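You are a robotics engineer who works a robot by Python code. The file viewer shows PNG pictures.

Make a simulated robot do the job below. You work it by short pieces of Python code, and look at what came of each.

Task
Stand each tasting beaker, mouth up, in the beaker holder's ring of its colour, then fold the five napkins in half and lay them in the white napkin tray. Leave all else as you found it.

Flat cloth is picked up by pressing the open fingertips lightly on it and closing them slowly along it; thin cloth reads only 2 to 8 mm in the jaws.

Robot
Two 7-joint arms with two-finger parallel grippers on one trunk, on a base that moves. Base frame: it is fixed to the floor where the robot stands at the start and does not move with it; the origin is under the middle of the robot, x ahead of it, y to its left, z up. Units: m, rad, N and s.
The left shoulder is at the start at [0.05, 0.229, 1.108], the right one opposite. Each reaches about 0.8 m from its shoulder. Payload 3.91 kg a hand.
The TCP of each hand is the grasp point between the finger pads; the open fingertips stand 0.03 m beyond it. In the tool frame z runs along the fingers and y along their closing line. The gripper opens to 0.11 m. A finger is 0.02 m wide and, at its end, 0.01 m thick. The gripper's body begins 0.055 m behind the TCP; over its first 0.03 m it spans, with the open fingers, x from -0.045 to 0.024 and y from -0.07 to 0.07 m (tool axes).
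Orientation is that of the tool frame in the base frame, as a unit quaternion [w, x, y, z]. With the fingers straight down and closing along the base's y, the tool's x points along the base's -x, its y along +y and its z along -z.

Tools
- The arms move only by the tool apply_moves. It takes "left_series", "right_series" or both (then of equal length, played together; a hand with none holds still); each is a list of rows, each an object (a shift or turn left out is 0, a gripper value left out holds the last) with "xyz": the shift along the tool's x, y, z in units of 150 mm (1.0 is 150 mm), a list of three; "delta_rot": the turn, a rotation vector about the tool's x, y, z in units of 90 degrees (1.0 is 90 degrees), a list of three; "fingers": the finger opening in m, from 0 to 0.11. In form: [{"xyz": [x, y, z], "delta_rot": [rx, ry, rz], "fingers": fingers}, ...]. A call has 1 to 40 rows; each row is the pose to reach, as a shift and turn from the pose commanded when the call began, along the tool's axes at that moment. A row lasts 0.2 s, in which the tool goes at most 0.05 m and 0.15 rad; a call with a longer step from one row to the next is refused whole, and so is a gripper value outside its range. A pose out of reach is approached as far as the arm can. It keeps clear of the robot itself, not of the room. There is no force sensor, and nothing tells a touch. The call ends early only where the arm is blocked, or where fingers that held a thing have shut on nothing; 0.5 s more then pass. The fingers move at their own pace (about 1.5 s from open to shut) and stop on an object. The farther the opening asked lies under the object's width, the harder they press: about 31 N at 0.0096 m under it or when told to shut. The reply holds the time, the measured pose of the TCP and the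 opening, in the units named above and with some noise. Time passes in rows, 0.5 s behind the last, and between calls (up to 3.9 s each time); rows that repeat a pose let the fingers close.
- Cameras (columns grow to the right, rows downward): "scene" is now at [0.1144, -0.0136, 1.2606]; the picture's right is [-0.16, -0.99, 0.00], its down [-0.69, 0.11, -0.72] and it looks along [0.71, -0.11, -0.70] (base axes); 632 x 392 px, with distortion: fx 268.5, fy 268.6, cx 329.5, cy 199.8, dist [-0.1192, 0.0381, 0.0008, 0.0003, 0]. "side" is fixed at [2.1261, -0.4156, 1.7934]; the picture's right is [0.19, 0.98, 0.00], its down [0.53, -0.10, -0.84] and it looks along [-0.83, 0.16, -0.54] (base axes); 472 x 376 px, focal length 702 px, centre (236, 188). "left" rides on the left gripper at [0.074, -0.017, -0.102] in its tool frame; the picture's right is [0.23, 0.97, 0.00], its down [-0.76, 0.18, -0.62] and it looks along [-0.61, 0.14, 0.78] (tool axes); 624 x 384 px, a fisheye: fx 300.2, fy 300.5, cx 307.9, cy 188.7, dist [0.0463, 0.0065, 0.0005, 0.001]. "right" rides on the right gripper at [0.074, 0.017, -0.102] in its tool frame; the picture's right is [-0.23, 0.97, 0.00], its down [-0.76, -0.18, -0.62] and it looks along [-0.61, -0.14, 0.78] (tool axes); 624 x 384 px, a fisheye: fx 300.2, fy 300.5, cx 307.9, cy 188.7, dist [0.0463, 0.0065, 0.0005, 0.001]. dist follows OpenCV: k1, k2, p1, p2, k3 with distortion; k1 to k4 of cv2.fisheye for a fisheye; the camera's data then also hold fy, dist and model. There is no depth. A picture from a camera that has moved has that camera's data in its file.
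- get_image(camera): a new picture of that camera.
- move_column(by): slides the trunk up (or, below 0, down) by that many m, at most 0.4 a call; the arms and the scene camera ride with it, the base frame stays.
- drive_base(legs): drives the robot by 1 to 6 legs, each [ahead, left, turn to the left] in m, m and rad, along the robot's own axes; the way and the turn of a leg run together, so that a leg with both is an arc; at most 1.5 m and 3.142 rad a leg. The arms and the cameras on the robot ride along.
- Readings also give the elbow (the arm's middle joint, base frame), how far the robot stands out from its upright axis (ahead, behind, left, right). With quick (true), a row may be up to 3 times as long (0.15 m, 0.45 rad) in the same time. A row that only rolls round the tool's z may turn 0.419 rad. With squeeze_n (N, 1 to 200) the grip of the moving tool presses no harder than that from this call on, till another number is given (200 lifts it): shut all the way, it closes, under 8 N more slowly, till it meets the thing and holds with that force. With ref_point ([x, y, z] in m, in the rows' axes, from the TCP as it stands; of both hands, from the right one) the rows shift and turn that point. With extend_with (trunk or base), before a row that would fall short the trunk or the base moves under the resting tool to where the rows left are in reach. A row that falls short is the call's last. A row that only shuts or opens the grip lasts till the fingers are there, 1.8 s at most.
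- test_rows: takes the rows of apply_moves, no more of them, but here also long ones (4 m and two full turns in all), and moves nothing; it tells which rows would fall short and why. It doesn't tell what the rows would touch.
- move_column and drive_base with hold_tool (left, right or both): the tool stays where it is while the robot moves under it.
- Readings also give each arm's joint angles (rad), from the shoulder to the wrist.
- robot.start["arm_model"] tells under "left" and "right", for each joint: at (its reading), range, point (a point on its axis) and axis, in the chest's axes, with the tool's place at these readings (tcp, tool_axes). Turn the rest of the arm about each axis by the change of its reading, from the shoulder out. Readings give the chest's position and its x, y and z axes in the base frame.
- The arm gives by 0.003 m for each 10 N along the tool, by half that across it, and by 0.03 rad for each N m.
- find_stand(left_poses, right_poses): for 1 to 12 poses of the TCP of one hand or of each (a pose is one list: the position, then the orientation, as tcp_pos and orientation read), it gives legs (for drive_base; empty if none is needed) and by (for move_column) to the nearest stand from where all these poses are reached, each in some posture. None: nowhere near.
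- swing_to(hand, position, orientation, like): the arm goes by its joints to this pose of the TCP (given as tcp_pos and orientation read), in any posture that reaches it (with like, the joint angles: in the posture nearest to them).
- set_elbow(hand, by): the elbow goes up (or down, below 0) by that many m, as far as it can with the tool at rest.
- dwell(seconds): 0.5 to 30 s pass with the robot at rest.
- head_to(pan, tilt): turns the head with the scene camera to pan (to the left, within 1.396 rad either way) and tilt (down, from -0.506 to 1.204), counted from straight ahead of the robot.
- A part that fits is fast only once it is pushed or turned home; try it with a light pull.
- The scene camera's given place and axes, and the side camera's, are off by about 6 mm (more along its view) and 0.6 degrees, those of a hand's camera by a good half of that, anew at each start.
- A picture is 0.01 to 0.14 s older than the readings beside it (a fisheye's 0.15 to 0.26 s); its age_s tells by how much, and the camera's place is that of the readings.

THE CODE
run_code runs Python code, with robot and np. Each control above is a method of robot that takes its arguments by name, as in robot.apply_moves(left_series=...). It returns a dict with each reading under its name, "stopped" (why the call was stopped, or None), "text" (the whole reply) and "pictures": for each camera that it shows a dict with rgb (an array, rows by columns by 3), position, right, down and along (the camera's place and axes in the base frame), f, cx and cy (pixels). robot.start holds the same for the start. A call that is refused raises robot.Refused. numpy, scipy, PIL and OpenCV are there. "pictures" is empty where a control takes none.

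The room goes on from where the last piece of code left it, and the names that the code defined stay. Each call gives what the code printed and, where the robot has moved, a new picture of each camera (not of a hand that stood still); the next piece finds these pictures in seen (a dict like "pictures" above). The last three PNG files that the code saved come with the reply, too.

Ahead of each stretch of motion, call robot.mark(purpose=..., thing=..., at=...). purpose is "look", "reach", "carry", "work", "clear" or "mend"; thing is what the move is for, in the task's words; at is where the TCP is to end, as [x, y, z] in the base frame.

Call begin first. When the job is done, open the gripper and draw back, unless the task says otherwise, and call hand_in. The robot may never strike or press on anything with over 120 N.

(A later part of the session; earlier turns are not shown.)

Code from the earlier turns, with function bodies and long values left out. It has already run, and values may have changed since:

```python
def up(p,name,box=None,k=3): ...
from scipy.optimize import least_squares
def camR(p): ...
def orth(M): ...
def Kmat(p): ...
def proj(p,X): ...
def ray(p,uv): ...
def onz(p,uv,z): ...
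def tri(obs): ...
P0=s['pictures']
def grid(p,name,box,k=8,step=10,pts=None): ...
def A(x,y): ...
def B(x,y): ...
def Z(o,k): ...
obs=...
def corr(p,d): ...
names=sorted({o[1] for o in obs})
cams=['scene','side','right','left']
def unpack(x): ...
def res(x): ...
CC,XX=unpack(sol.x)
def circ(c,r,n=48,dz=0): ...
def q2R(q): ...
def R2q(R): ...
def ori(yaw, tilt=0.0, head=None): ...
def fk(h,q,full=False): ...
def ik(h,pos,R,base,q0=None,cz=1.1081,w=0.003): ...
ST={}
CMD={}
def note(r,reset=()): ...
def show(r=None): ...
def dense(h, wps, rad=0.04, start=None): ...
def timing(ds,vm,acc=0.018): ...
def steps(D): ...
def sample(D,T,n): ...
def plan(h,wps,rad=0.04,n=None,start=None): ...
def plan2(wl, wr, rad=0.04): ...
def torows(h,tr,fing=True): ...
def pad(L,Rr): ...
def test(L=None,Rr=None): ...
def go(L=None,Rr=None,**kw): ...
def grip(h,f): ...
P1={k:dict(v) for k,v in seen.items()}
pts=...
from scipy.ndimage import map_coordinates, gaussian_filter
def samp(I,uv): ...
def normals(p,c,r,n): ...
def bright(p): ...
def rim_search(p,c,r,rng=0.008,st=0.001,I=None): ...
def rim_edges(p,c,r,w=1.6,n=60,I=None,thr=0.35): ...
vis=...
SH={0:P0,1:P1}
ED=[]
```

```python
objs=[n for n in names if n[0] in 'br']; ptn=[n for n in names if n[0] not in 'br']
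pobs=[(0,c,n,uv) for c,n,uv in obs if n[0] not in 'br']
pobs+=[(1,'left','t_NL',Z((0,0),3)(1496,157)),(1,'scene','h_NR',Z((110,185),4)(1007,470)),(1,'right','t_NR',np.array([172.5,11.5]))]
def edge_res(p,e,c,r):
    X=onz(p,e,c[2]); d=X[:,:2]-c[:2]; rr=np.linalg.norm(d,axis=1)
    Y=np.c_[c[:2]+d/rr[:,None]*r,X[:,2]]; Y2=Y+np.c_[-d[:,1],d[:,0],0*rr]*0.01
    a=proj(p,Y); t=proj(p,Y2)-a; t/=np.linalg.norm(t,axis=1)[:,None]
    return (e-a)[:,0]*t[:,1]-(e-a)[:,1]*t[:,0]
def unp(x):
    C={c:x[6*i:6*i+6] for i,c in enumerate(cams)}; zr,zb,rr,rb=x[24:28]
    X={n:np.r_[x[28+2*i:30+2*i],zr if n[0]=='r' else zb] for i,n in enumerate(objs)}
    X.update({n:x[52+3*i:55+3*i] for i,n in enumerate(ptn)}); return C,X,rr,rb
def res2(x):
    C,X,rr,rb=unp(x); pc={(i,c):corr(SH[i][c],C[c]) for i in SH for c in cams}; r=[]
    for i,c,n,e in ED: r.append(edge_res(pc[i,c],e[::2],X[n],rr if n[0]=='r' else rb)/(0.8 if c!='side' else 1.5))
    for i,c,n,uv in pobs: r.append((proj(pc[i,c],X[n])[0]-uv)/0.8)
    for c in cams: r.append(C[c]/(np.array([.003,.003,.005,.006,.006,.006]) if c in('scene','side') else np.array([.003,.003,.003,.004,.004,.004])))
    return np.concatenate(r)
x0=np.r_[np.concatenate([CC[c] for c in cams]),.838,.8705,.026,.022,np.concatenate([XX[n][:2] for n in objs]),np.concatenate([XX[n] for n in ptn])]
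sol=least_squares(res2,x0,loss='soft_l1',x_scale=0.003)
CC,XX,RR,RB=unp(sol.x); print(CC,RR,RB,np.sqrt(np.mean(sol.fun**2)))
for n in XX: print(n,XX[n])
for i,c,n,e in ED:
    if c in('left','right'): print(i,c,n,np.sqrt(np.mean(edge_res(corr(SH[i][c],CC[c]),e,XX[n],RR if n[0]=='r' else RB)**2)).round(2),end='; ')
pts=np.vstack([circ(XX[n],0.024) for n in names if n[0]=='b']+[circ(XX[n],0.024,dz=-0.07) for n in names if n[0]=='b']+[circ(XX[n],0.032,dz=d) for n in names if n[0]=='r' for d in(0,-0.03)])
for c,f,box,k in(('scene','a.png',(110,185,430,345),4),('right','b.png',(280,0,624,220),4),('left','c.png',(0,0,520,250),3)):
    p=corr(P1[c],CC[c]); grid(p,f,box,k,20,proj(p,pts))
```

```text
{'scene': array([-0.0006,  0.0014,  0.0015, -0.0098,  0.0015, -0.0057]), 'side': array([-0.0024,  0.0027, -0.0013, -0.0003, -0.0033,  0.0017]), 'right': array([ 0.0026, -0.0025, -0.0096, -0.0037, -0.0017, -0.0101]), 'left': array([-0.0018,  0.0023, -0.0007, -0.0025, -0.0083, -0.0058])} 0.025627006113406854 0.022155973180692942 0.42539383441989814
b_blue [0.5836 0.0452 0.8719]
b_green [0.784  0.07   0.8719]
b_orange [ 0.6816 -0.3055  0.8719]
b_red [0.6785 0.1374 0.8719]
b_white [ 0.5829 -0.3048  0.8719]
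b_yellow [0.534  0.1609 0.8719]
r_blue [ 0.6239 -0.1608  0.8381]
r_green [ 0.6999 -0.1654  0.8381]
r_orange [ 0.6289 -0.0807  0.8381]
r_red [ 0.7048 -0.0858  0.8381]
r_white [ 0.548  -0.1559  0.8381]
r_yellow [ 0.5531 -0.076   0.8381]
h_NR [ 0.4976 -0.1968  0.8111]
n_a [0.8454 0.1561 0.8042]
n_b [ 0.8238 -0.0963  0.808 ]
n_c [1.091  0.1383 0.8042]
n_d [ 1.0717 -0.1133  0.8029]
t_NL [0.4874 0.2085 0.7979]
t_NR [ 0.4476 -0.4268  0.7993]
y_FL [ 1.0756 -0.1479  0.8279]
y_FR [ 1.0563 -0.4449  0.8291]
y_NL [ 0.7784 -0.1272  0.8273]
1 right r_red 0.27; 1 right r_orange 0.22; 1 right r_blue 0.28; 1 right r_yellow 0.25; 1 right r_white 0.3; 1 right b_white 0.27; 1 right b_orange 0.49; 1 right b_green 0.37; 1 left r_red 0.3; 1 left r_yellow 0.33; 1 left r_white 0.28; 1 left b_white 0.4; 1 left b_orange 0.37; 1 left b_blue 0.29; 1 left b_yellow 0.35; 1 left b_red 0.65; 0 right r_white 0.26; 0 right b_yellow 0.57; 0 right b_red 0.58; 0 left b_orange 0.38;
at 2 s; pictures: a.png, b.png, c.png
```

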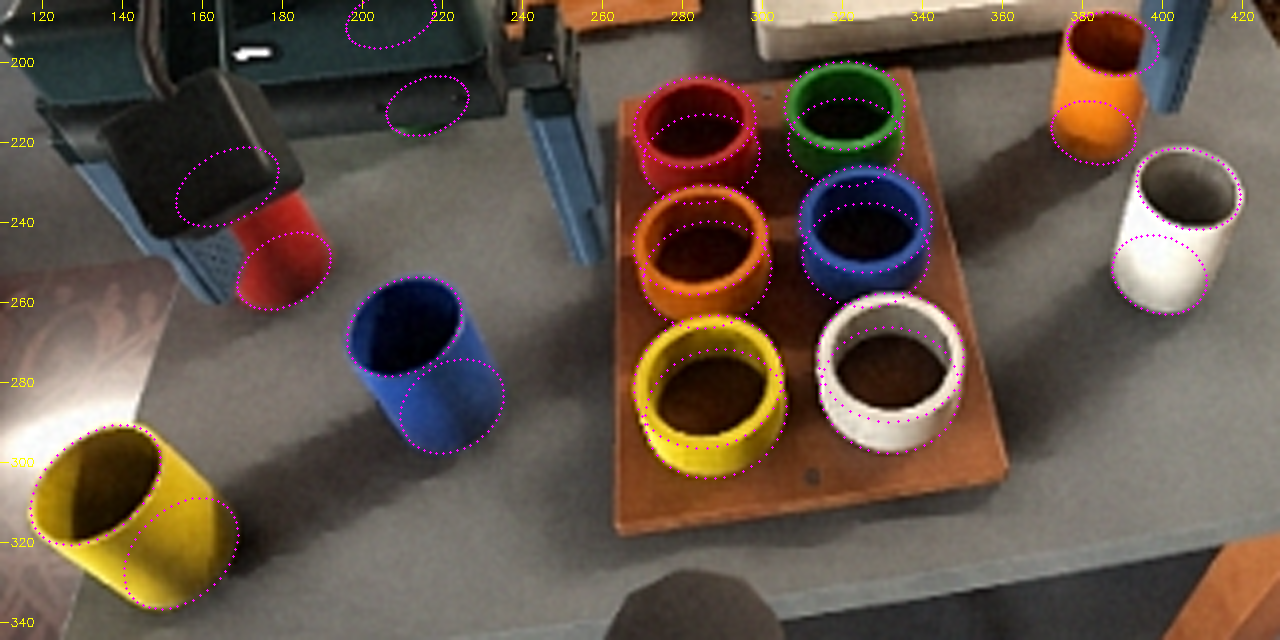

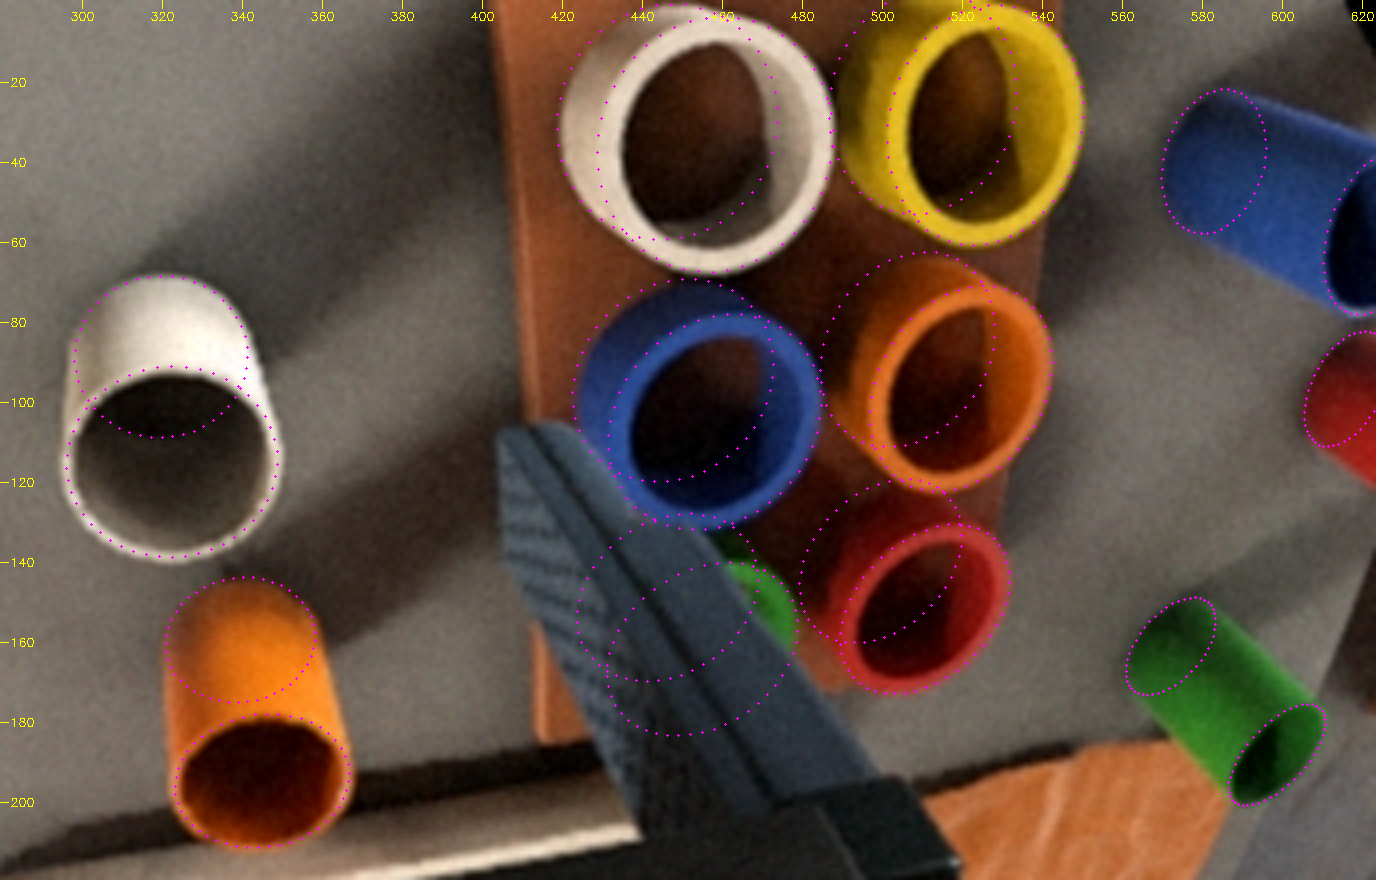

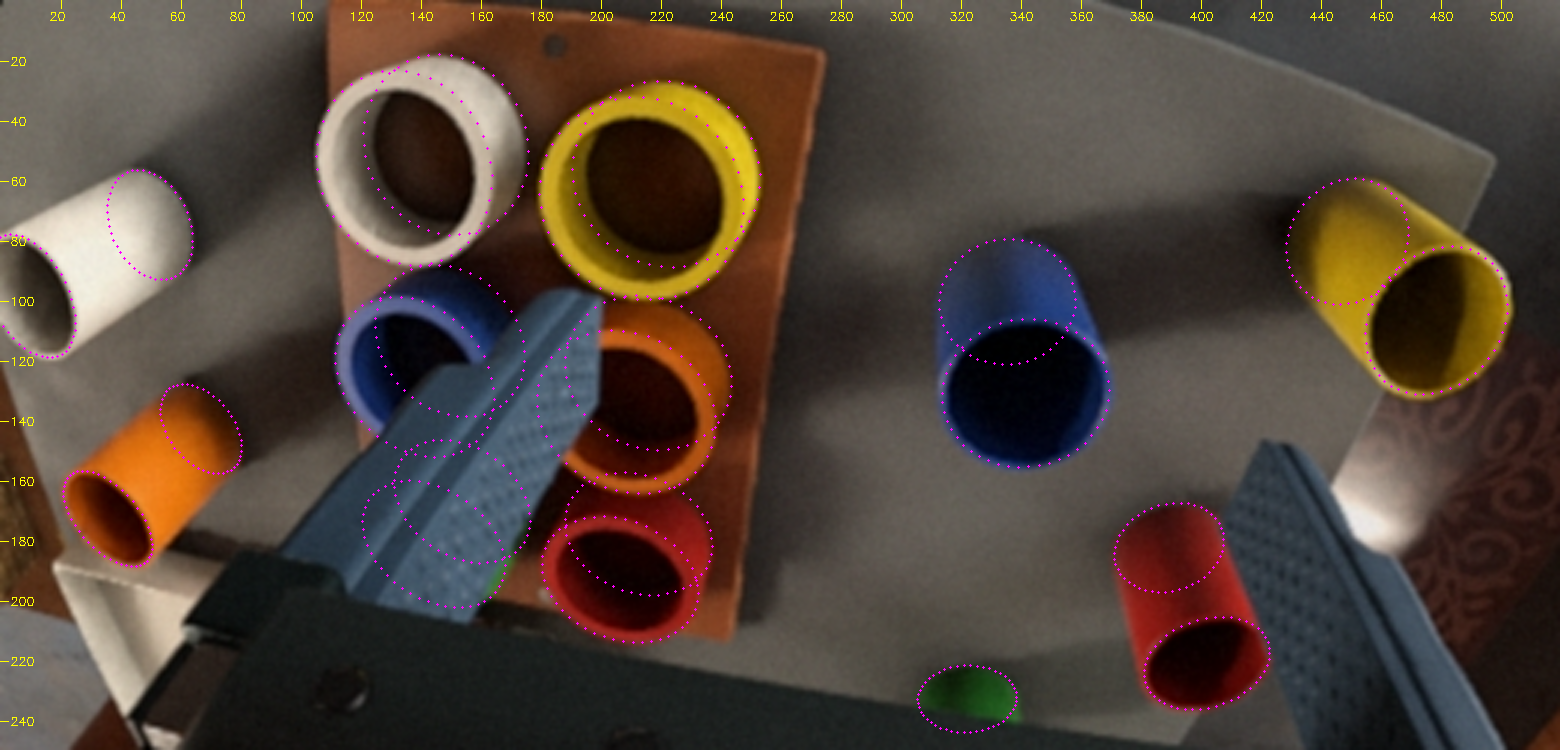

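```python
def toolpts(h,pts):
    return np.array(ST[h+'_tcp_pos'])+q2R(ST[h+'_orientation']).apply(np.array(pts,float))
def fingerpts(w):
    o=[]
    for sy in(-1,1):
        for sx in(-1,1):
            for z in np.arange(-0.05,0.0301,0.005): o.append([sx*0.01,sy*w/2,z])
        for x in np.arange(-0.01,0.0101,0.0025): o+= [[x,sy*w/2,0.03],[x,sy*(w/2+0.01),0.03]]
    return o
ims=[]
for h,f in(('left','a.png'),('right','b.png')):
    grid(P1[h],f,(110,80,510,270),3,20,proj(P1[h],toolpts(h,fingerpts(0.11))))
p=corr(P1['scene'],CC['scene'])
grid(p,'c.png',(130,150,510,280),4,20,proj(p,np.vstack([toolpts(h,fingerpts(0.11)) for h in('left','right')])))
```

```text
at 2 s; pictures: a.png, b.png, c.png
```

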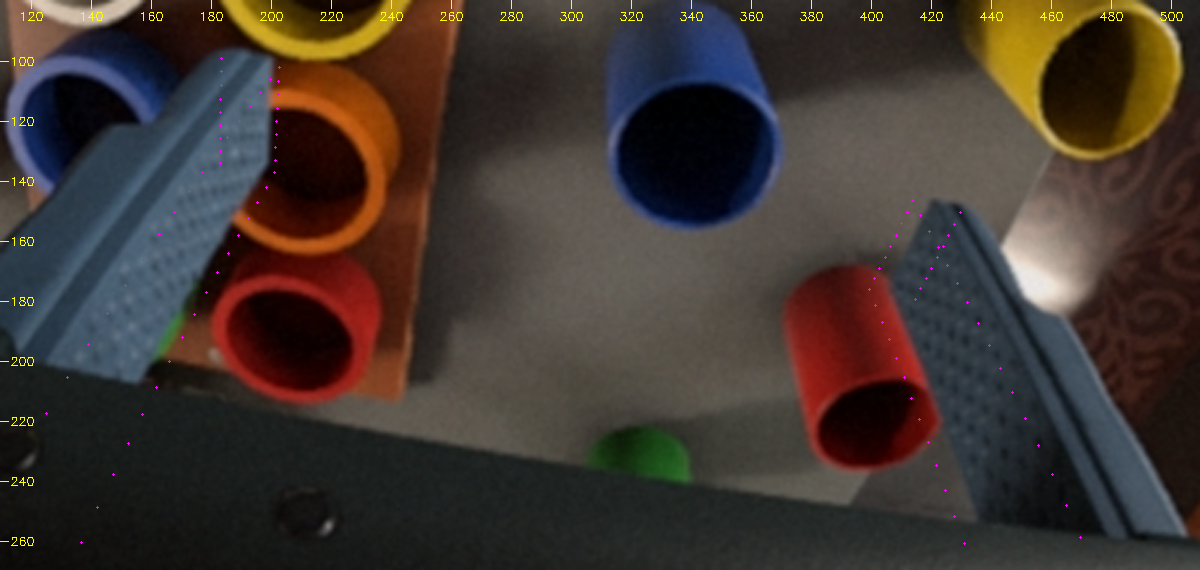

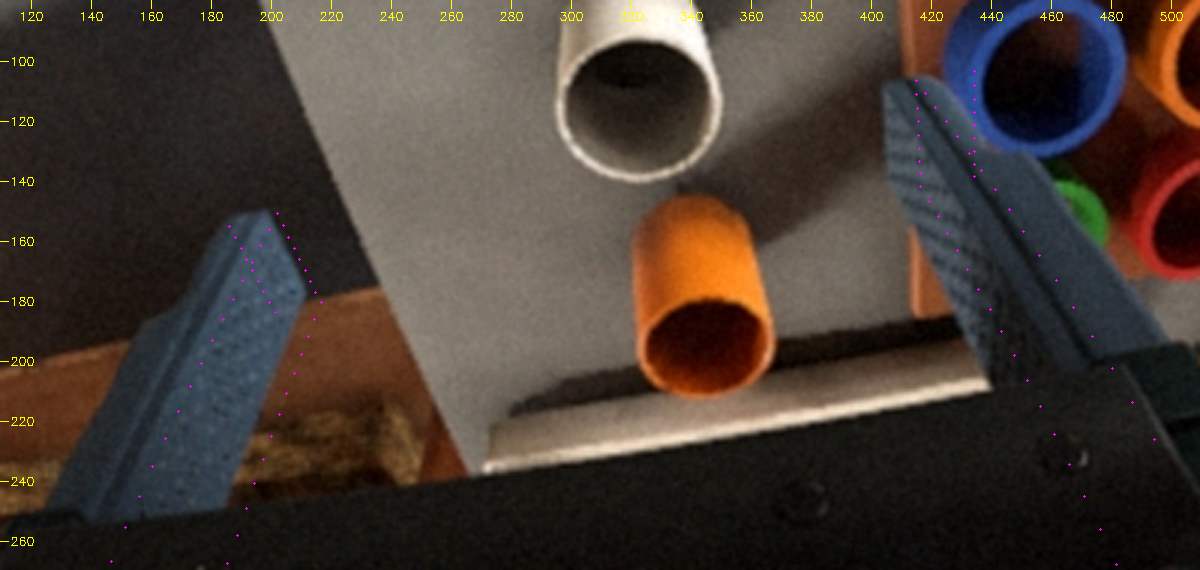

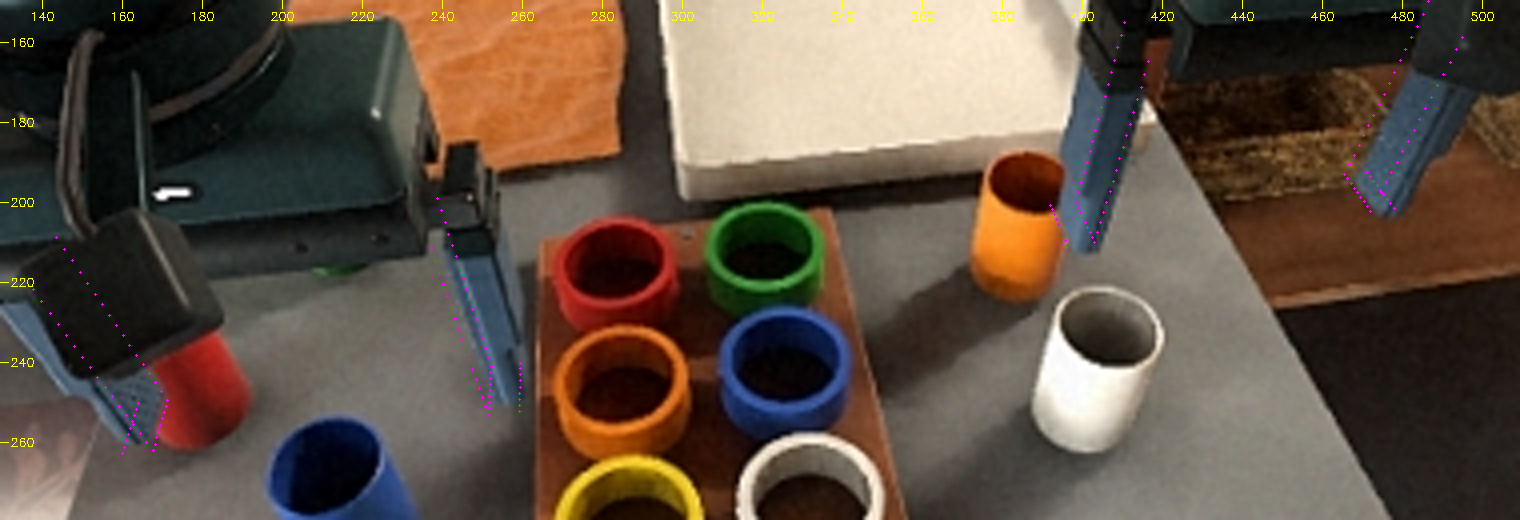

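```python
F_=Z((110,80),3)
fo={'left':[F_(274,57),F_(270,165),F_(932,202),F_(895,282)],'right':[F_(269,210),F_(306,291),F_(884,84),F_(886,172)]}
def rf(x):
    r=[]
    for i,h in enumerate(('left','right')):
        w,b=x[6],x[7]; pts=np.array([[b,-w/2,.03],[-b,-w/2,.03],[b,w/2,.03],[-b,w/2,.03]])+x[3*i:3*i+3]
        r+=list((proj(corr(P1[h],CC[h]),toolpts(h,pts))-np.array(fo[h])).ravel()/0.7); r+=list(x[3*i:3*i+3]/0.004)
    return np.array(r)
so=least_squares(rf,[0,0,0,0,0,0,0.112,0.01],x_scale=0.001); print(so.x,so.fun.round(1))
FO={'left':so.x[:3],'right':so.x[3:6]}
R0=ori(-0.063)
g=XX['b_green']
L=plan('left',[([g[0]-0.02,g[1]-0.003,0.975],R0,0.075),([g[0],g[1],0.92],R0,0.075)],rad=0.05)
test(L)
```

```text
[-0.0005 -0.0014 -0.0029  0.0031 -0.0015  0.0041  0.1143  0.0094] [ 0.2  1.2 -0.  -2.6  1.1 -0.1 -1.4  1.5 -0.1 -0.4 -0.7 -0.5 -0.7 -0.  -2.2 -0.5  0.2  1.   2.6  0.8 -0.4  1. ]
9 rows: every row is in reach
at 2 s; pictures: scene, side
```

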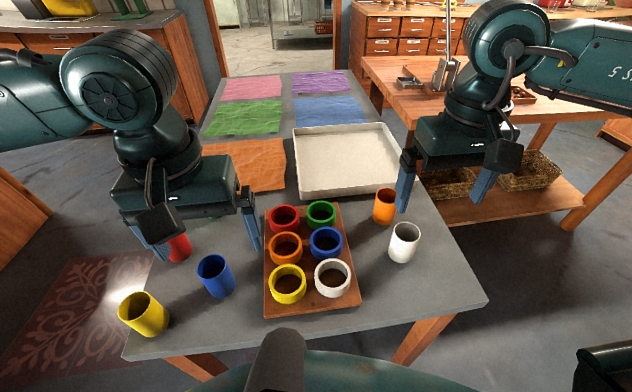

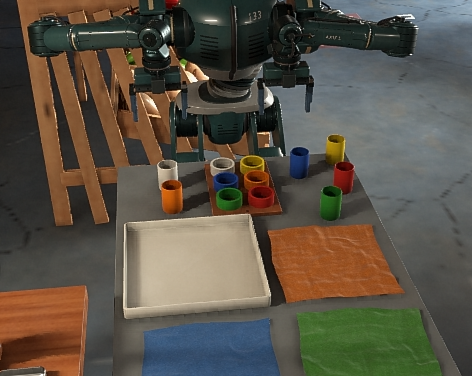

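```python
ZG=0.877
L=plan('left',[([g[0]-0.004,g[1],0.965],R0,0.075),([g[0],g[1],ZG],R0,0.075,0.03)],rad=0.06)
robot.mark(purpose='reach',thing='green tasting beaker',at=[g[0],g[1],ZG])
r=go(L); show()
def pic(c):
    r=robot.get_image(camera=c); note(r); return corr(dict(r['pictures'][c]),CC[c])
def fit_rim(p,c,r0,rng=0.008,freez=True,w=2.0):
    I=bright(p); sc_,cc=rim_search(p,c,r0,rng,I=I)
    for it in range(3):
        e=rim_edges(p,cc,r0,w=w+(1 if it==0 else 0),n=90,I=I)
        f=lambda x:np.r_[edge_res(p,e,x,r0),(x[2]-c[2])/(0.003 if freez else 1e-5)]
        so=least_squares(f,cc,loss='cauchy',f_scale=0.5,x_scale=0.001); cc=so.x
    return cc,e,np.median(abs(so.fun))
def intool(h,X): return q2R(ST[h+'_orientation']).inv().apply(np.array(X)-ST[h+'_tcp_pos'])
p=pic('left'); cc,e,m=fit_rim(p,g,RB); print(cc,len(e),m,'in tool',intool('left',cc)-FO['left'])
grid(p,'a.png',(140,20,480,260),3,20,np.vstack([e,proj(p,circ(cc,0.0243,dz=-0.07))]))
```

```text
t 4.6 stopped None base [0.2015, -0.0792, -0.063] chest [0.2006, -0.0764, 1.109] out [0.62, 0.3, 0.42, 0.54]
left [0.7842 0.0698 0.8774] err mm [ 0.2 -0.2  0.4] rot [ 0.     0.    -0.005] grip 0.0769 q [1.477, 0.501, -1.543, 1.197, 1.499, -1.524, 0.693] elbow [0.5529, 0.262, 1.0829]
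right [ 0.5469 -0.3105  1.0154] err mm [ 0.3 -0.1  0.2] rot [0. 0. 0.] grip 0.11 q [1.841, 1.0, -1.534, 2.155, -1.306, 1.698, -1.96] elbow [0.3971, -0.5689, 1.1588]
[0.7776 0.0691 0.8734] 78 0.21249119792526525 in tool [0.007  0.0003 0.0068]
at 5 s; pictures: scene, left, side, a.png
```

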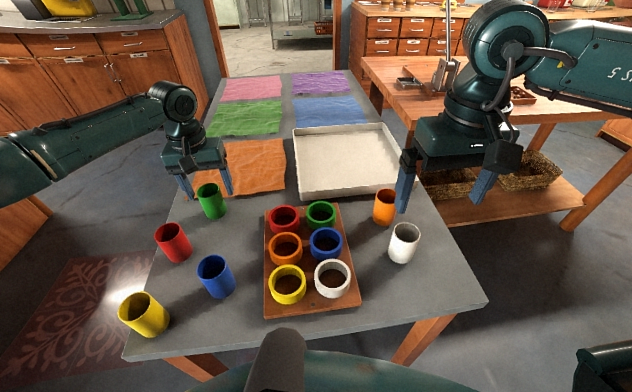

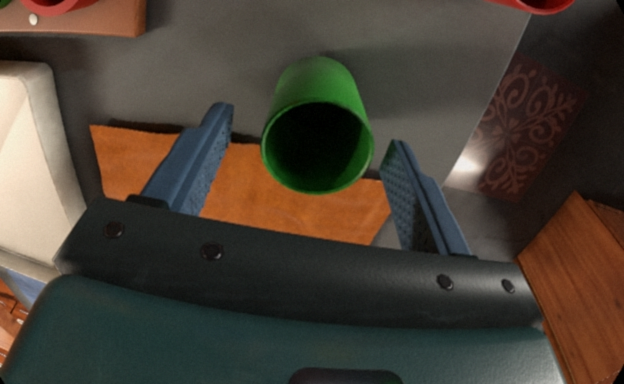

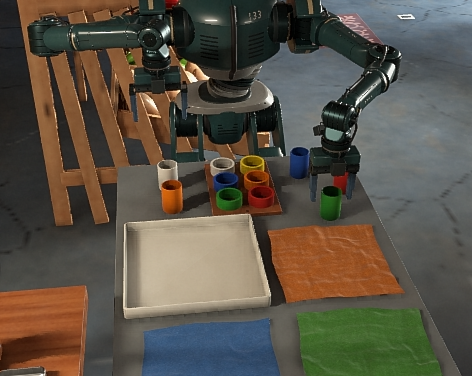

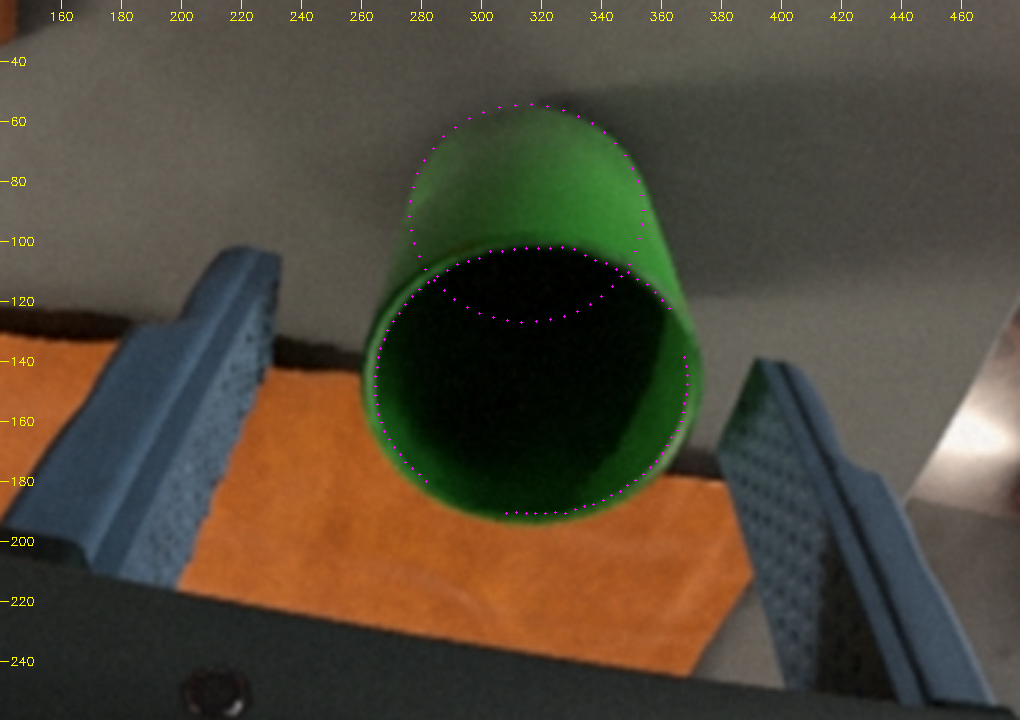

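```python
off=cc-g; print(off)
pg=np.array([cc[0],cc[1],ZG])-R0.apply(FO['left'])*[1,1,0]
robot.mark(purpose='reach',thing='green tasting beaker',at=pg.tolist())
r=go([(pg,R0,0.066),(pg,R0,0.0)],squeeze_n=8); show()
p=pic('left'); c2,e,m=fit_rim(p,cc,RB,rng=0.004); print(c2,len(e),m,'in tool',intool('left',c2)-FO['left'])
```

```text
[-0.0063 -0.0009  0.0015]
t 6.8 stopped None base [0.2015, -0.0792, -0.063] chest [0.2007, -0.0763, 1.109] out [0.62, 0.3, 0.43, 0.54]
left [0.7776 0.0703 0.8777] err mm [ 0.4 -0.2  0.7] rot [-0.    -0.002  0.003] grip 0.0493 q [1.473, 0.522, -1.541, 1.241, 1.496, -1.525, 0.724] elbow [0.5512, 0.2681, 1.083]
right [ 0.5469 -0.3105  1.0155] err mm [ 0.3 -0.1  0.3] rot [0. 0. 0.] grip 0.11 q [1.843, 1.0, -1.534, 2.155, -1.304, 1.7, -1.96] elbow [0.3971, -0.5689, 1.1588]
[0.7774 0.0675 0.8731] 69 0.1927600281626955 in tool [ 0.0005 -0.0014  0.0075]
at 7 s; pictures: scene, left, side
```

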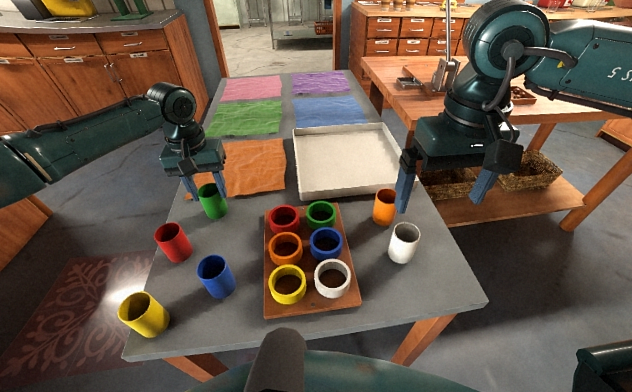

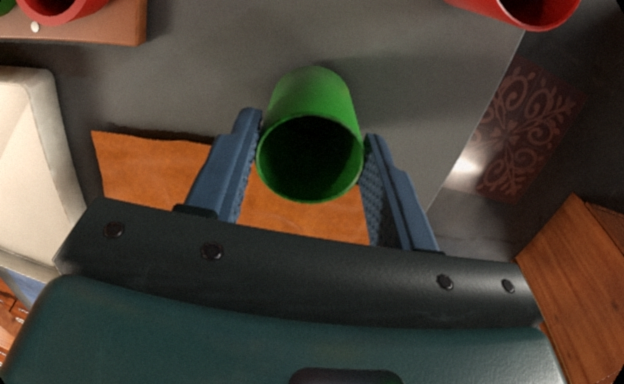

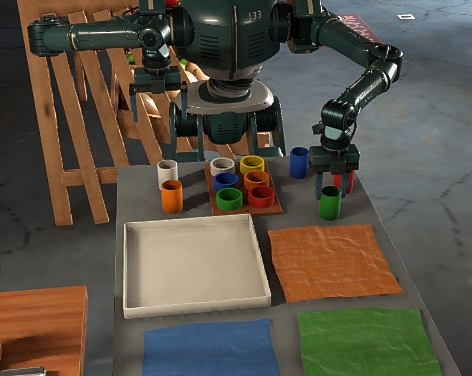

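```python
bt=intool('left',c2); print(bt)
t=XX['r_green']+np.array([-0.004,-0.001,0])-R0.apply(bt)*[1,1,0]
ph=np.array([t[0],t[1],0.936])
L=plan('left',[([pg[0],pg[1]-0.004,0.95],),([ph[0],ph[1]+0.01,0.955],),(ph,None,None,0.02)],rad=0.04)
robot.mark(purpose='carry',thing='green tasting beaker',at=[t[0],t[1],0.889])
r=go(L); show()
p=pic('left')
grid(p,'a.png',(140,0,520,240),3,20,np.vstack([proj(p,circ(XX[n],RR)) for n in('r_green','r_blue','r_red','r_orange')]))
```

```text
[ 0.     -0.0028  0.0046]
t 9.2 stopped None base [0.2015, -0.0792, -0.063] chest [0.2005, -0.0764, 1.1077] out [0.55, 0.3, 0.3, 0.54]
left [ 0.696  -0.1641  0.9357] err mm [-0.1 -0.4 -0.3] rot [ 0.002 -0.     0.003] grip 0.0493 q [1.571, 0.002, -1.506, 1.154, 1.545, -1.63, 1.157] elbow [0.573, 0.1101, 1.109]
right [ 0.547  -0.3104  1.0155] err mm [0.4 0.  0.3] rot [0. 0. 0.] grip 0.11 q [1.845, 0.998, -1.532, 2.154, -1.302, 1.702, -1.962] elbow [0.397, -0.569, 1.1581]
at 9 s; pictures: scene, left, side, a.png
```

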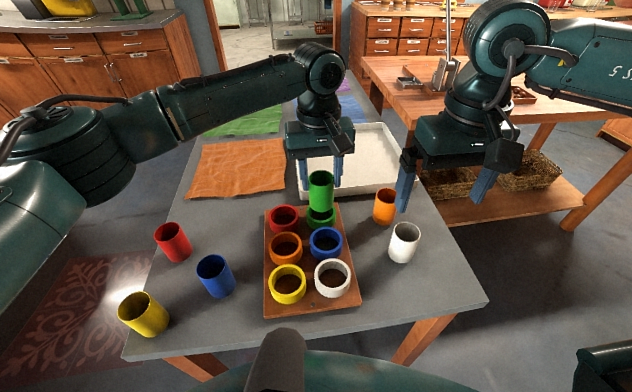

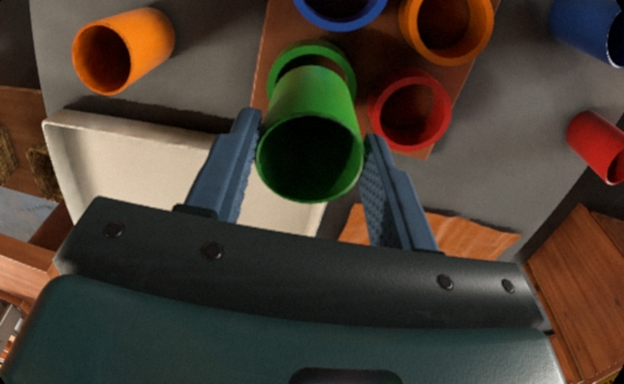

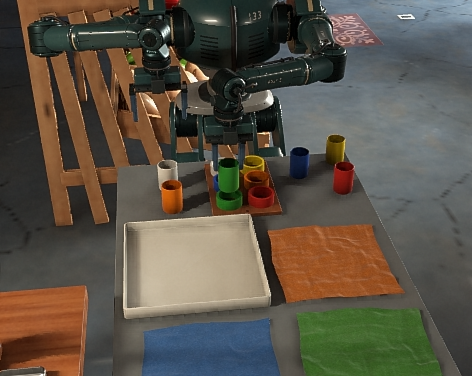

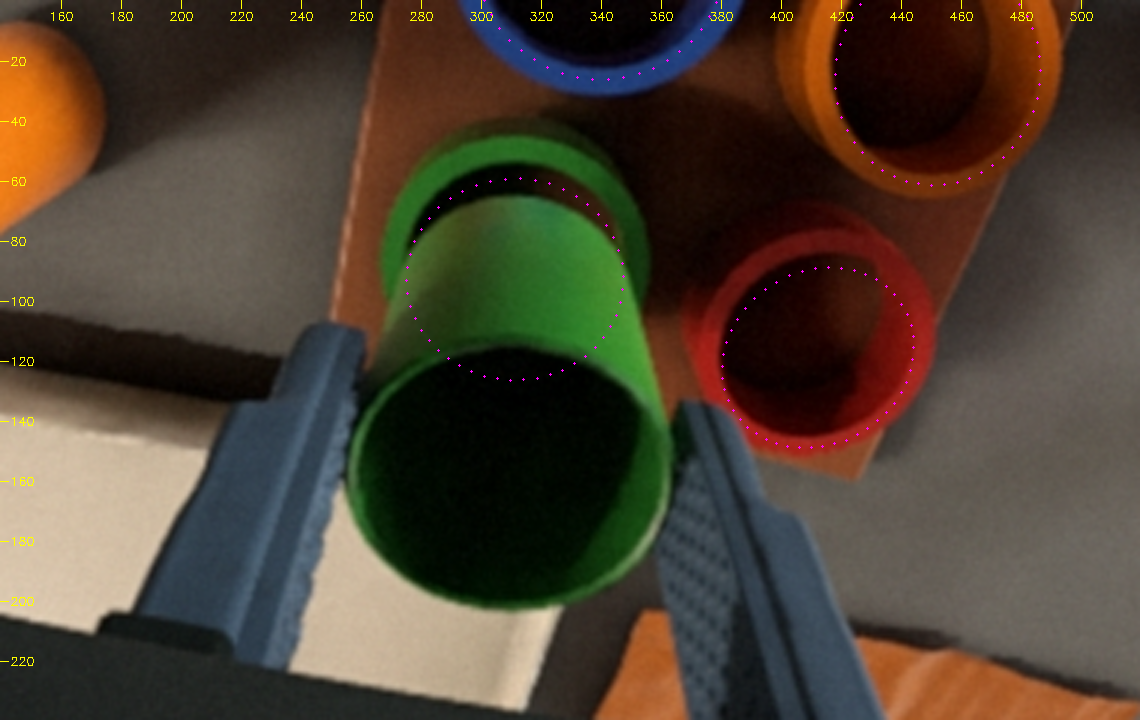

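```python
def fit_rings(p,ns,d0=(0,0,0),rng=0.008):
    I=bright(p); best=(-1e9,None)
    for dx in np.arange(-rng,rng+1e-9,0.001):
        for dy in np.arange(-rng,rng+1e-9,0.001):
            d=np.array(d0)+[dx,dy,0]; t=0
            for n in ns:
                a,nn=normals(p,XX[n]+d,RR,40); t+=np.nansum(np.tanh((samp(I,a+nn)-samp(I,a-nn))/0.8))
            if t>best[0]: best=(t,d)
    d=best[1]
    for it in range(3):
        E={n:rim_edges(p,XX[n]+d,RR,w=2.5-0.5*it,n=90,I=I) for n in ns}; E={n:e for n,e in E.items() if len(e)>5}
        so=least_squares(lambda x:np.concatenate([edge_res(p,e,XX[n]+x,RR) for n,e in E.items()]+[[x[2]/0.004]]),d,loss='cauchy',f_scale=0.5,x_scale=0.001); d=so.x
    return d,E,np.median(abs(so.fun))
def foot_edges(p,c,r=0.0243,w=3,arc=1.1):
    I=gaussian_filter(np.sqrt(p['rgb'].astype(float)+5),(0.6,0.6,0)); n=120; a,nn=normals(p,c,r,n); W=circ(c,r,n)-c
    to=(p['position']-c)[:2]; to/=np.linalg.norm(to); t=np.arange(-w,w+1e-9,0.1); out=[]
    for ai,ni,wi in zip(a,nn,W):
        if wi[:2]@to/r<np.cos(arc): continue
        g_=np.linalg.norm(samp(I,ai+np.outer(t+0.5,ni))-samp(I,ai+np.outer(t-0.5,ni)),axis=1)
        if np.isnan(g_).any(): continue
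        j=g_.argmax()
        if 0<j<len(t)-1 and g_[j]>0.5: out.append(ai+t[j]*ni)
    return np.array(out)
def align(h,col,ns,btool,p=None):
    p=pic(h) if p is None else p
    d,E,m=fit_rings(p,ns); n='r_'+col; ring=XX[n]+d
    if n in E:
        so=least_squares(lambda x:edge_res(p,E[n],np.r_[x,ring[2]],RR),ring[:2],loss='cauchy',f_scale=0.5,x_scale=0.001); own=so.x
    top,e,m2=fit_rim(p,toolpts(h,btool),RB,rng=0.003)
    c=top-[0,0,0.070]
    for it in range(2):
        fe=foot_edges(p,c); so=least_squares(lambda x:edge_res(p,fe,np.r_[x,c[2]],0.0243),c[:2],loss='cauchy',f_scale=0.5,x_scale=0.001); c=np.r_[so.x,c[2]]
    print('shift',d,round(m,2),'ring',ring,'own',own,'\ntop',top,'tool',intool(h,top),round(m2,2),'foot',c,len(fe),np.median(abs(so.fun)).round(2))
    dd=0.5*(ring[:2]+own)-0.5*(c[:2]+top[:2]); print('correction mm',(dd*1e3).round(1),'foot above ring',(top[2]-0.072-ring[2]).round(4))
    grid(p,'a.png',(140,0,520,240),3,20,np.vstack(list(E.values())+[e,fe]))
    return dd,top[2]-0.072-ring[2]
dd,hh=align('left','green',['r_green','r_blue','r_red','r_orange'],bt,p)
```

```text
shift [-0.0026 -0.0007 -0.0015] 0.38 ring [ 0.6973 -0.1661  0.8366] own [ 0.6967 -0.1658] 
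top [ 0.6959 -0.167   0.9313] tool [-0.0001 -0.0029  0.0044] 0.22 foot [ 0.696  -0.1665  0.8613] 42 0.26
correction mm [1.  0.8] foot above ring 0.0227
at 9 s; pictures: a.png
```

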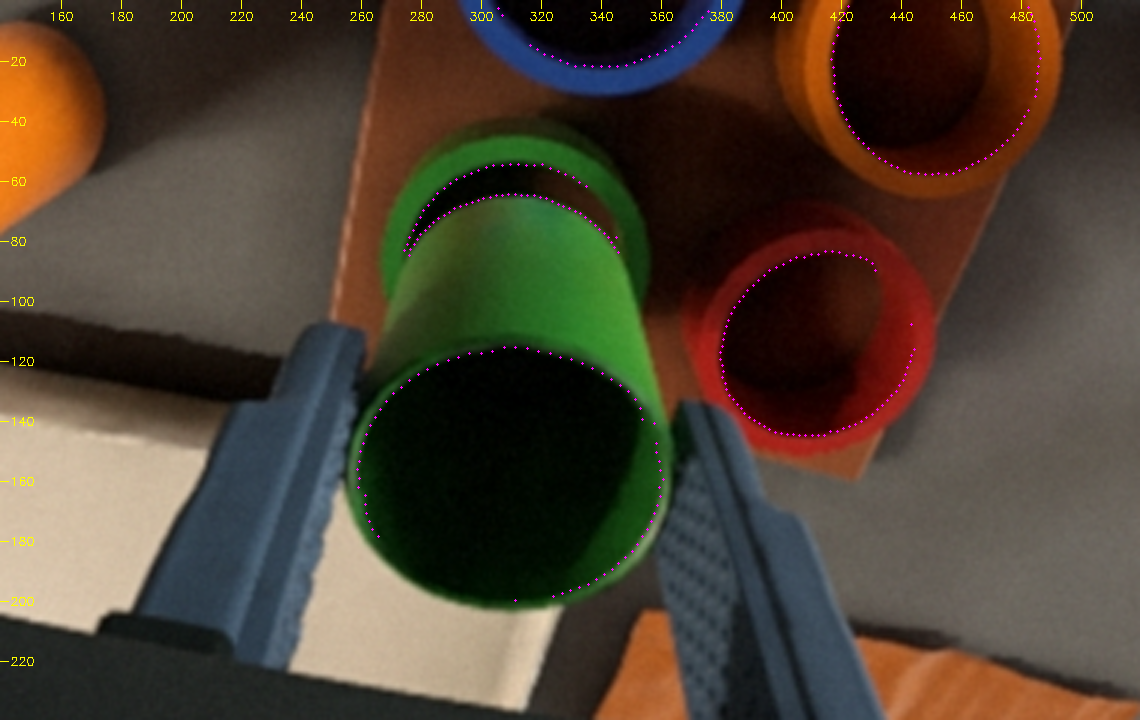

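```python
def lower_in(h,dd,hh,depth=0.026):
    p0=CMD[h][0]; a=p0+[dd[0],dd[1],-max(hh-0.008,0.002)]; b=p0+[dd[0],dd[1],-hh-depth]
    return plan(h,[(a,None,None,0.015),(b,None,None,0.008)],rad=0.005)
L=lower_in('left',dd,hh); print(len(L),L[-1][0])
robot.mark(purpose='carry',thing='green tasting beaker',at=L[-1][0].tolist())
r=go(L); show()
p=pic('left'); top,e,m=fit_rim(p,toolpts('left',bt),RB,rng=0.003); print(top,intool('left',top),bt,m)
up(p,'a.png',(180,0,480,240),3)
```

```text
6 [ 0.6971 -0.1629  0.8873]
t 10.9 stopped None base [0.2014, -0.0792, -0.063] chest [0.2002, -0.0762, 1.1088] out [0.55, 0.3, 0.3, 0.54]
left [ 0.6974 -0.1629  0.8902] err mm [0.3 0.  2.9] rot [ 0.002 -0.002  0.003] grip 0.0493 q [1.503, 0.003, -1.564, 1.147, 1.504, -1.55, 1.148] elbow [0.5731, 0.1098, 1.0879]
right [ 0.5465 -0.3104  1.0157] err mm [-0.1  0.   0.5] rot [-0.    -0.002 -0.   ] grip 0.11 q [1.843, 1.0, -1.534, 2.155, -1.304, 1.7, -1.96] elbow [0.397, -0.5689, 1.1589]
[ 0.6971 -0.1658  0.8859] [ 0.0002 -0.0029  0.0043] [ 0.     -0.0028  0.0046] 0.2859396534091106
at 11 s; pictures: scene, left, side, a.png
```

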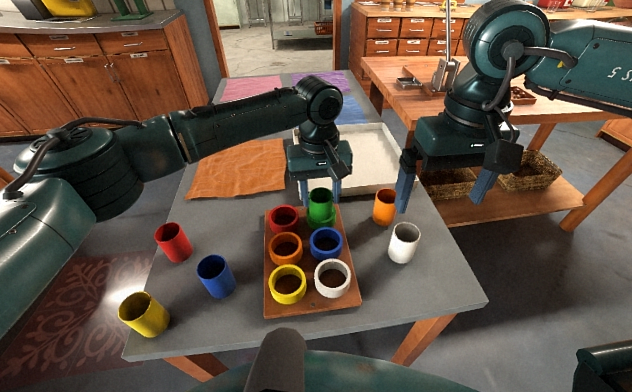

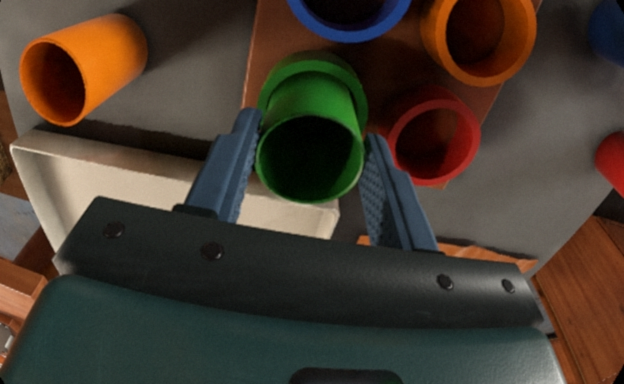

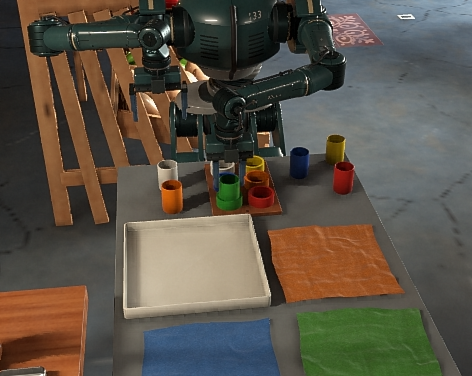

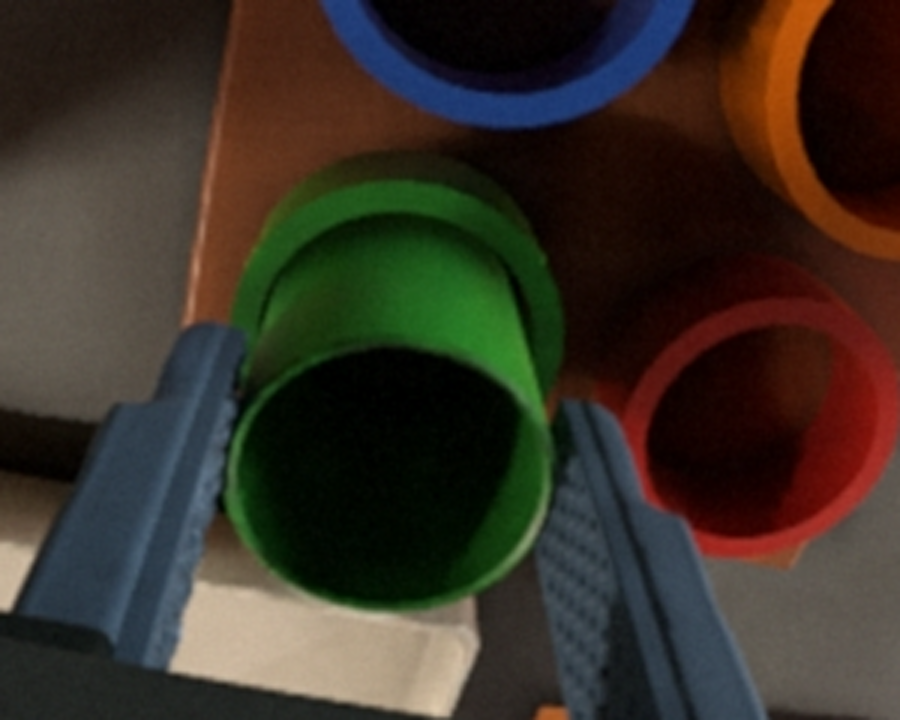

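```python
def release_to(h,target,f_open=0.064,f2=0.072,zc=0.955):
    p0=np.array(ST[h+'_tcp_pos']); p0[:2]=CMD[h][0][:2]
    first=[(p0,CMD[h][1],f_open),(p0,CMD[h][1],f_open)]
    tr=plan(h,[([p0[0],p0[1],zc],None,f_open),([target[0],target[1],zc],None,f2),(target,None,f2,0.03)],rad=0.035,start=(p0,CMD[h][1],f_open))
    return first,tr
g=XX['b_red']; tg=np.array([g[0]-0.004,g[1]+0.0015,ZG])
a,b=release_to('left',tg)
robot.mark(purpose='clear',thing='green tasting beaker',at=a[0][0].tolist())
go(a[:1]); print(ST['left_grip_width'])
robot.mark(purpose='reach',thing='red tasting beaker',at=tg.tolist())
go(b); show()
p=pic('left'); cc,e,m=fit_rim(p,g,RB); print(cc,len(e),m,'in tool',intool('left',cc))
grid(p,'a.png',(140,20,480,260),3,20,np.vstack([e,proj(p,circ(cc,0.0243,dz=-0.07))]))
```

```text
0.0645
t 14.8 stopped None base [0.2015, -0.0792, -0.063] chest [0.2006, -0.0765, 1.1078] out [0.51, 0.3, 0.53, 0.54]
left [0.6749 0.1388 0.8768] err mm [ 0.4 -0.1 -0.2] rot [0.    0.004 0.003] grip 0.0703 q [1.442, 0.915, -1.532, 1.792, 1.482, -1.529, 0.88] elbow [0.4831, 0.3691, 1.0822]
right [ 0.5469 -0.3105  1.0155] err mm [ 0.3 -0.1  0.3] rot [ 0.     0.    -0.002] grip 0.11 q [1.845, 0.998, -1.532, 2.154, -1.302, 1.702, -1.962] elbow [0.3969, -0.569, 1.158]
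[0.672  0.1362 0.8741] 84 0.2317718124381098 in tool [ 0.0027 -0.0027  0.0027]
at 15 s; pictures: scene, left, side, a.png
```

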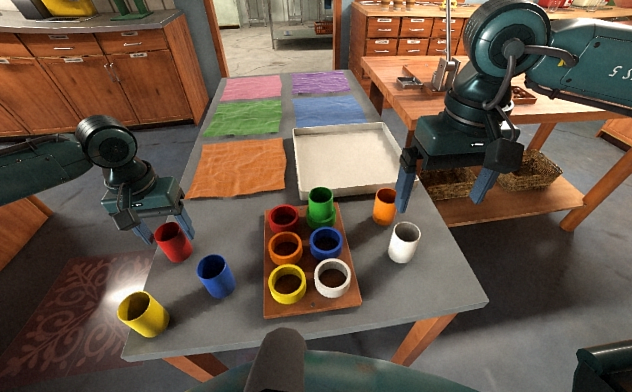

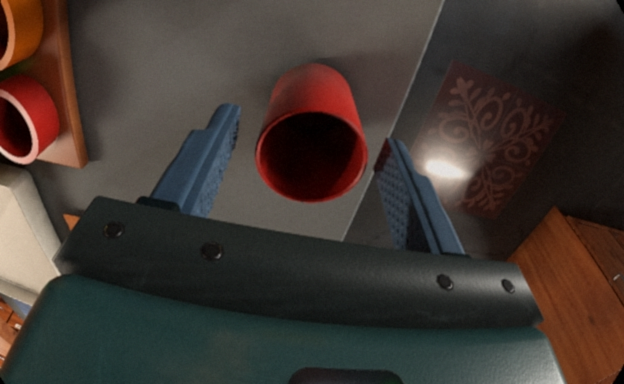

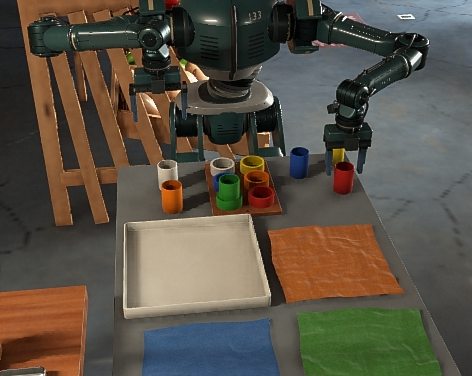

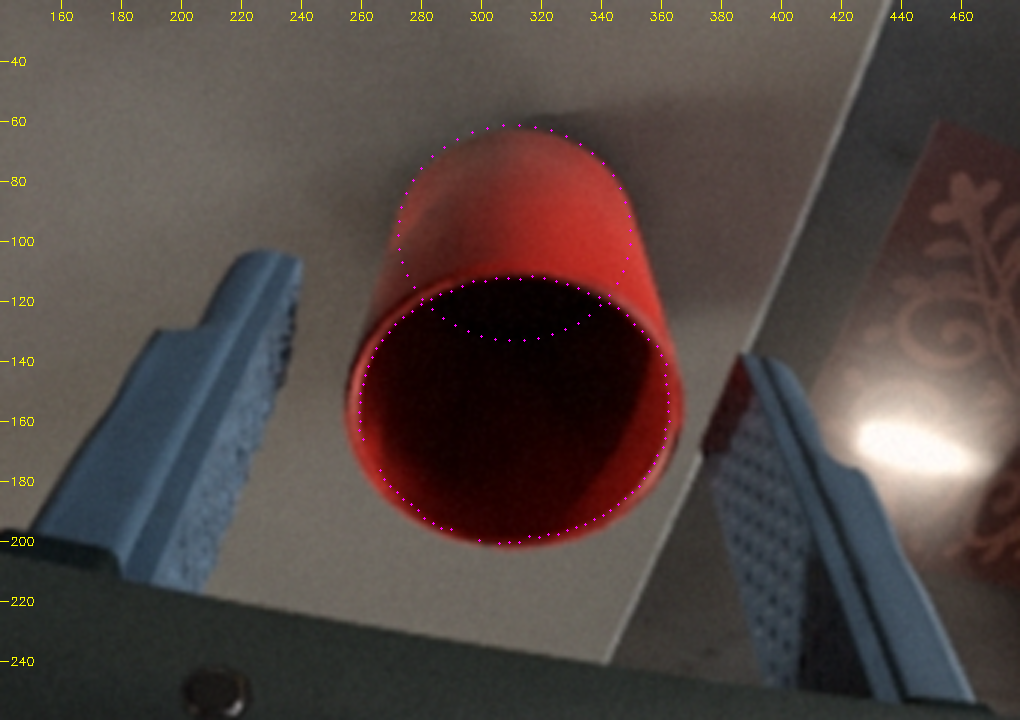

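```python
OFF={'left':np.array([-0.003,-0.0005,0]),'right':np.array([0.,0,0])}
def grasp_carry(h,col,cc,ns,zc=0.975,zh=0.936,side=0.0):
    robot.mark(purpose='reach',thing=col+' tasting beaker',at=CMD[h][0].tolist())
    go(**{('L' if h=='left' else 'Rr'):grip(h,0.0)},squeeze_n=8); w=ST[h+'_grip_width']
    p=pic(h); c2,e,m=fit_rim(p,cc,RB,rng=0.004); bt=intool(h,c2); print('width',w,'in tool',bt,m)
    assert 0.044<w<0.053
    p0=CMD[h][0]; t=XX['r_'+col]+OFF[h]-CMD[h][1].apply(bt)*[1,1,0]; ph=np.array([t[0],t[1],zh+p0[2]-ZG])
    tr=plan(h,[([p0[0],p0[1],zc],),([ph[0],ph[1],zc],),(ph,None,None,0.025)],rad=0.035)
    robot.mark(purpose='carry',thing=col+' tasting beaker',at=[t[0],t[1],0.89])
    go(**{('L' if h=='left' else 'Rr'):tr}); show()
    return (bt,)+align(h,col,ns,bt)
bt,dd,hh=grasp_carry('left','red',cc,['r_red','r_blue','r_orange'],zc=0.955)
```

```text
width 0.0487 in tool [ 0.0022 -0.0029  0.003 ] 0.2701277179466575
t 19.2 stopped None base [0.2015, -0.0792, -0.063] chest [0.2007, -0.0764, 1.1068] out [0.55, 0.3, 0.35, 0.54]
left [ 0.7043 -0.0841  0.9357] err mm [ 0.1 -0.6 -0.3] rot [0.    0.    0.003] grip 0.0487 q [1.573, 0.25, -1.511, 1.372, 1.562, -1.63, 1.126] elbow [0.5738, 0.186, 1.1091]
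right [ 0.5469 -0.3105  1.0156] err mm [ 0.3 -0.1  0.4] rot [0. 0. 0.] grip 0.11 q [1.847, 0.998, -1.532, 2.152, -1.3, 1.703, -1.962] elbow [0.3969, -0.569, 1.158]
shift [-0.0033  0.0006  0.0005] 0.32 ring [ 0.7015 -0.0852  0.8386] own [ 0.7015 -0.0853] 
top [ 0.7021 -0.0865  0.9328] tool [ 0.0021 -0.0026  0.0029] 0.21 foot [ 0.7028 -0.0862  0.8628] 42 0.27
correction mm [-1.   1.1] foot above ring 0.0222
at 19 s; pictures: scene, left, side, a.png
```

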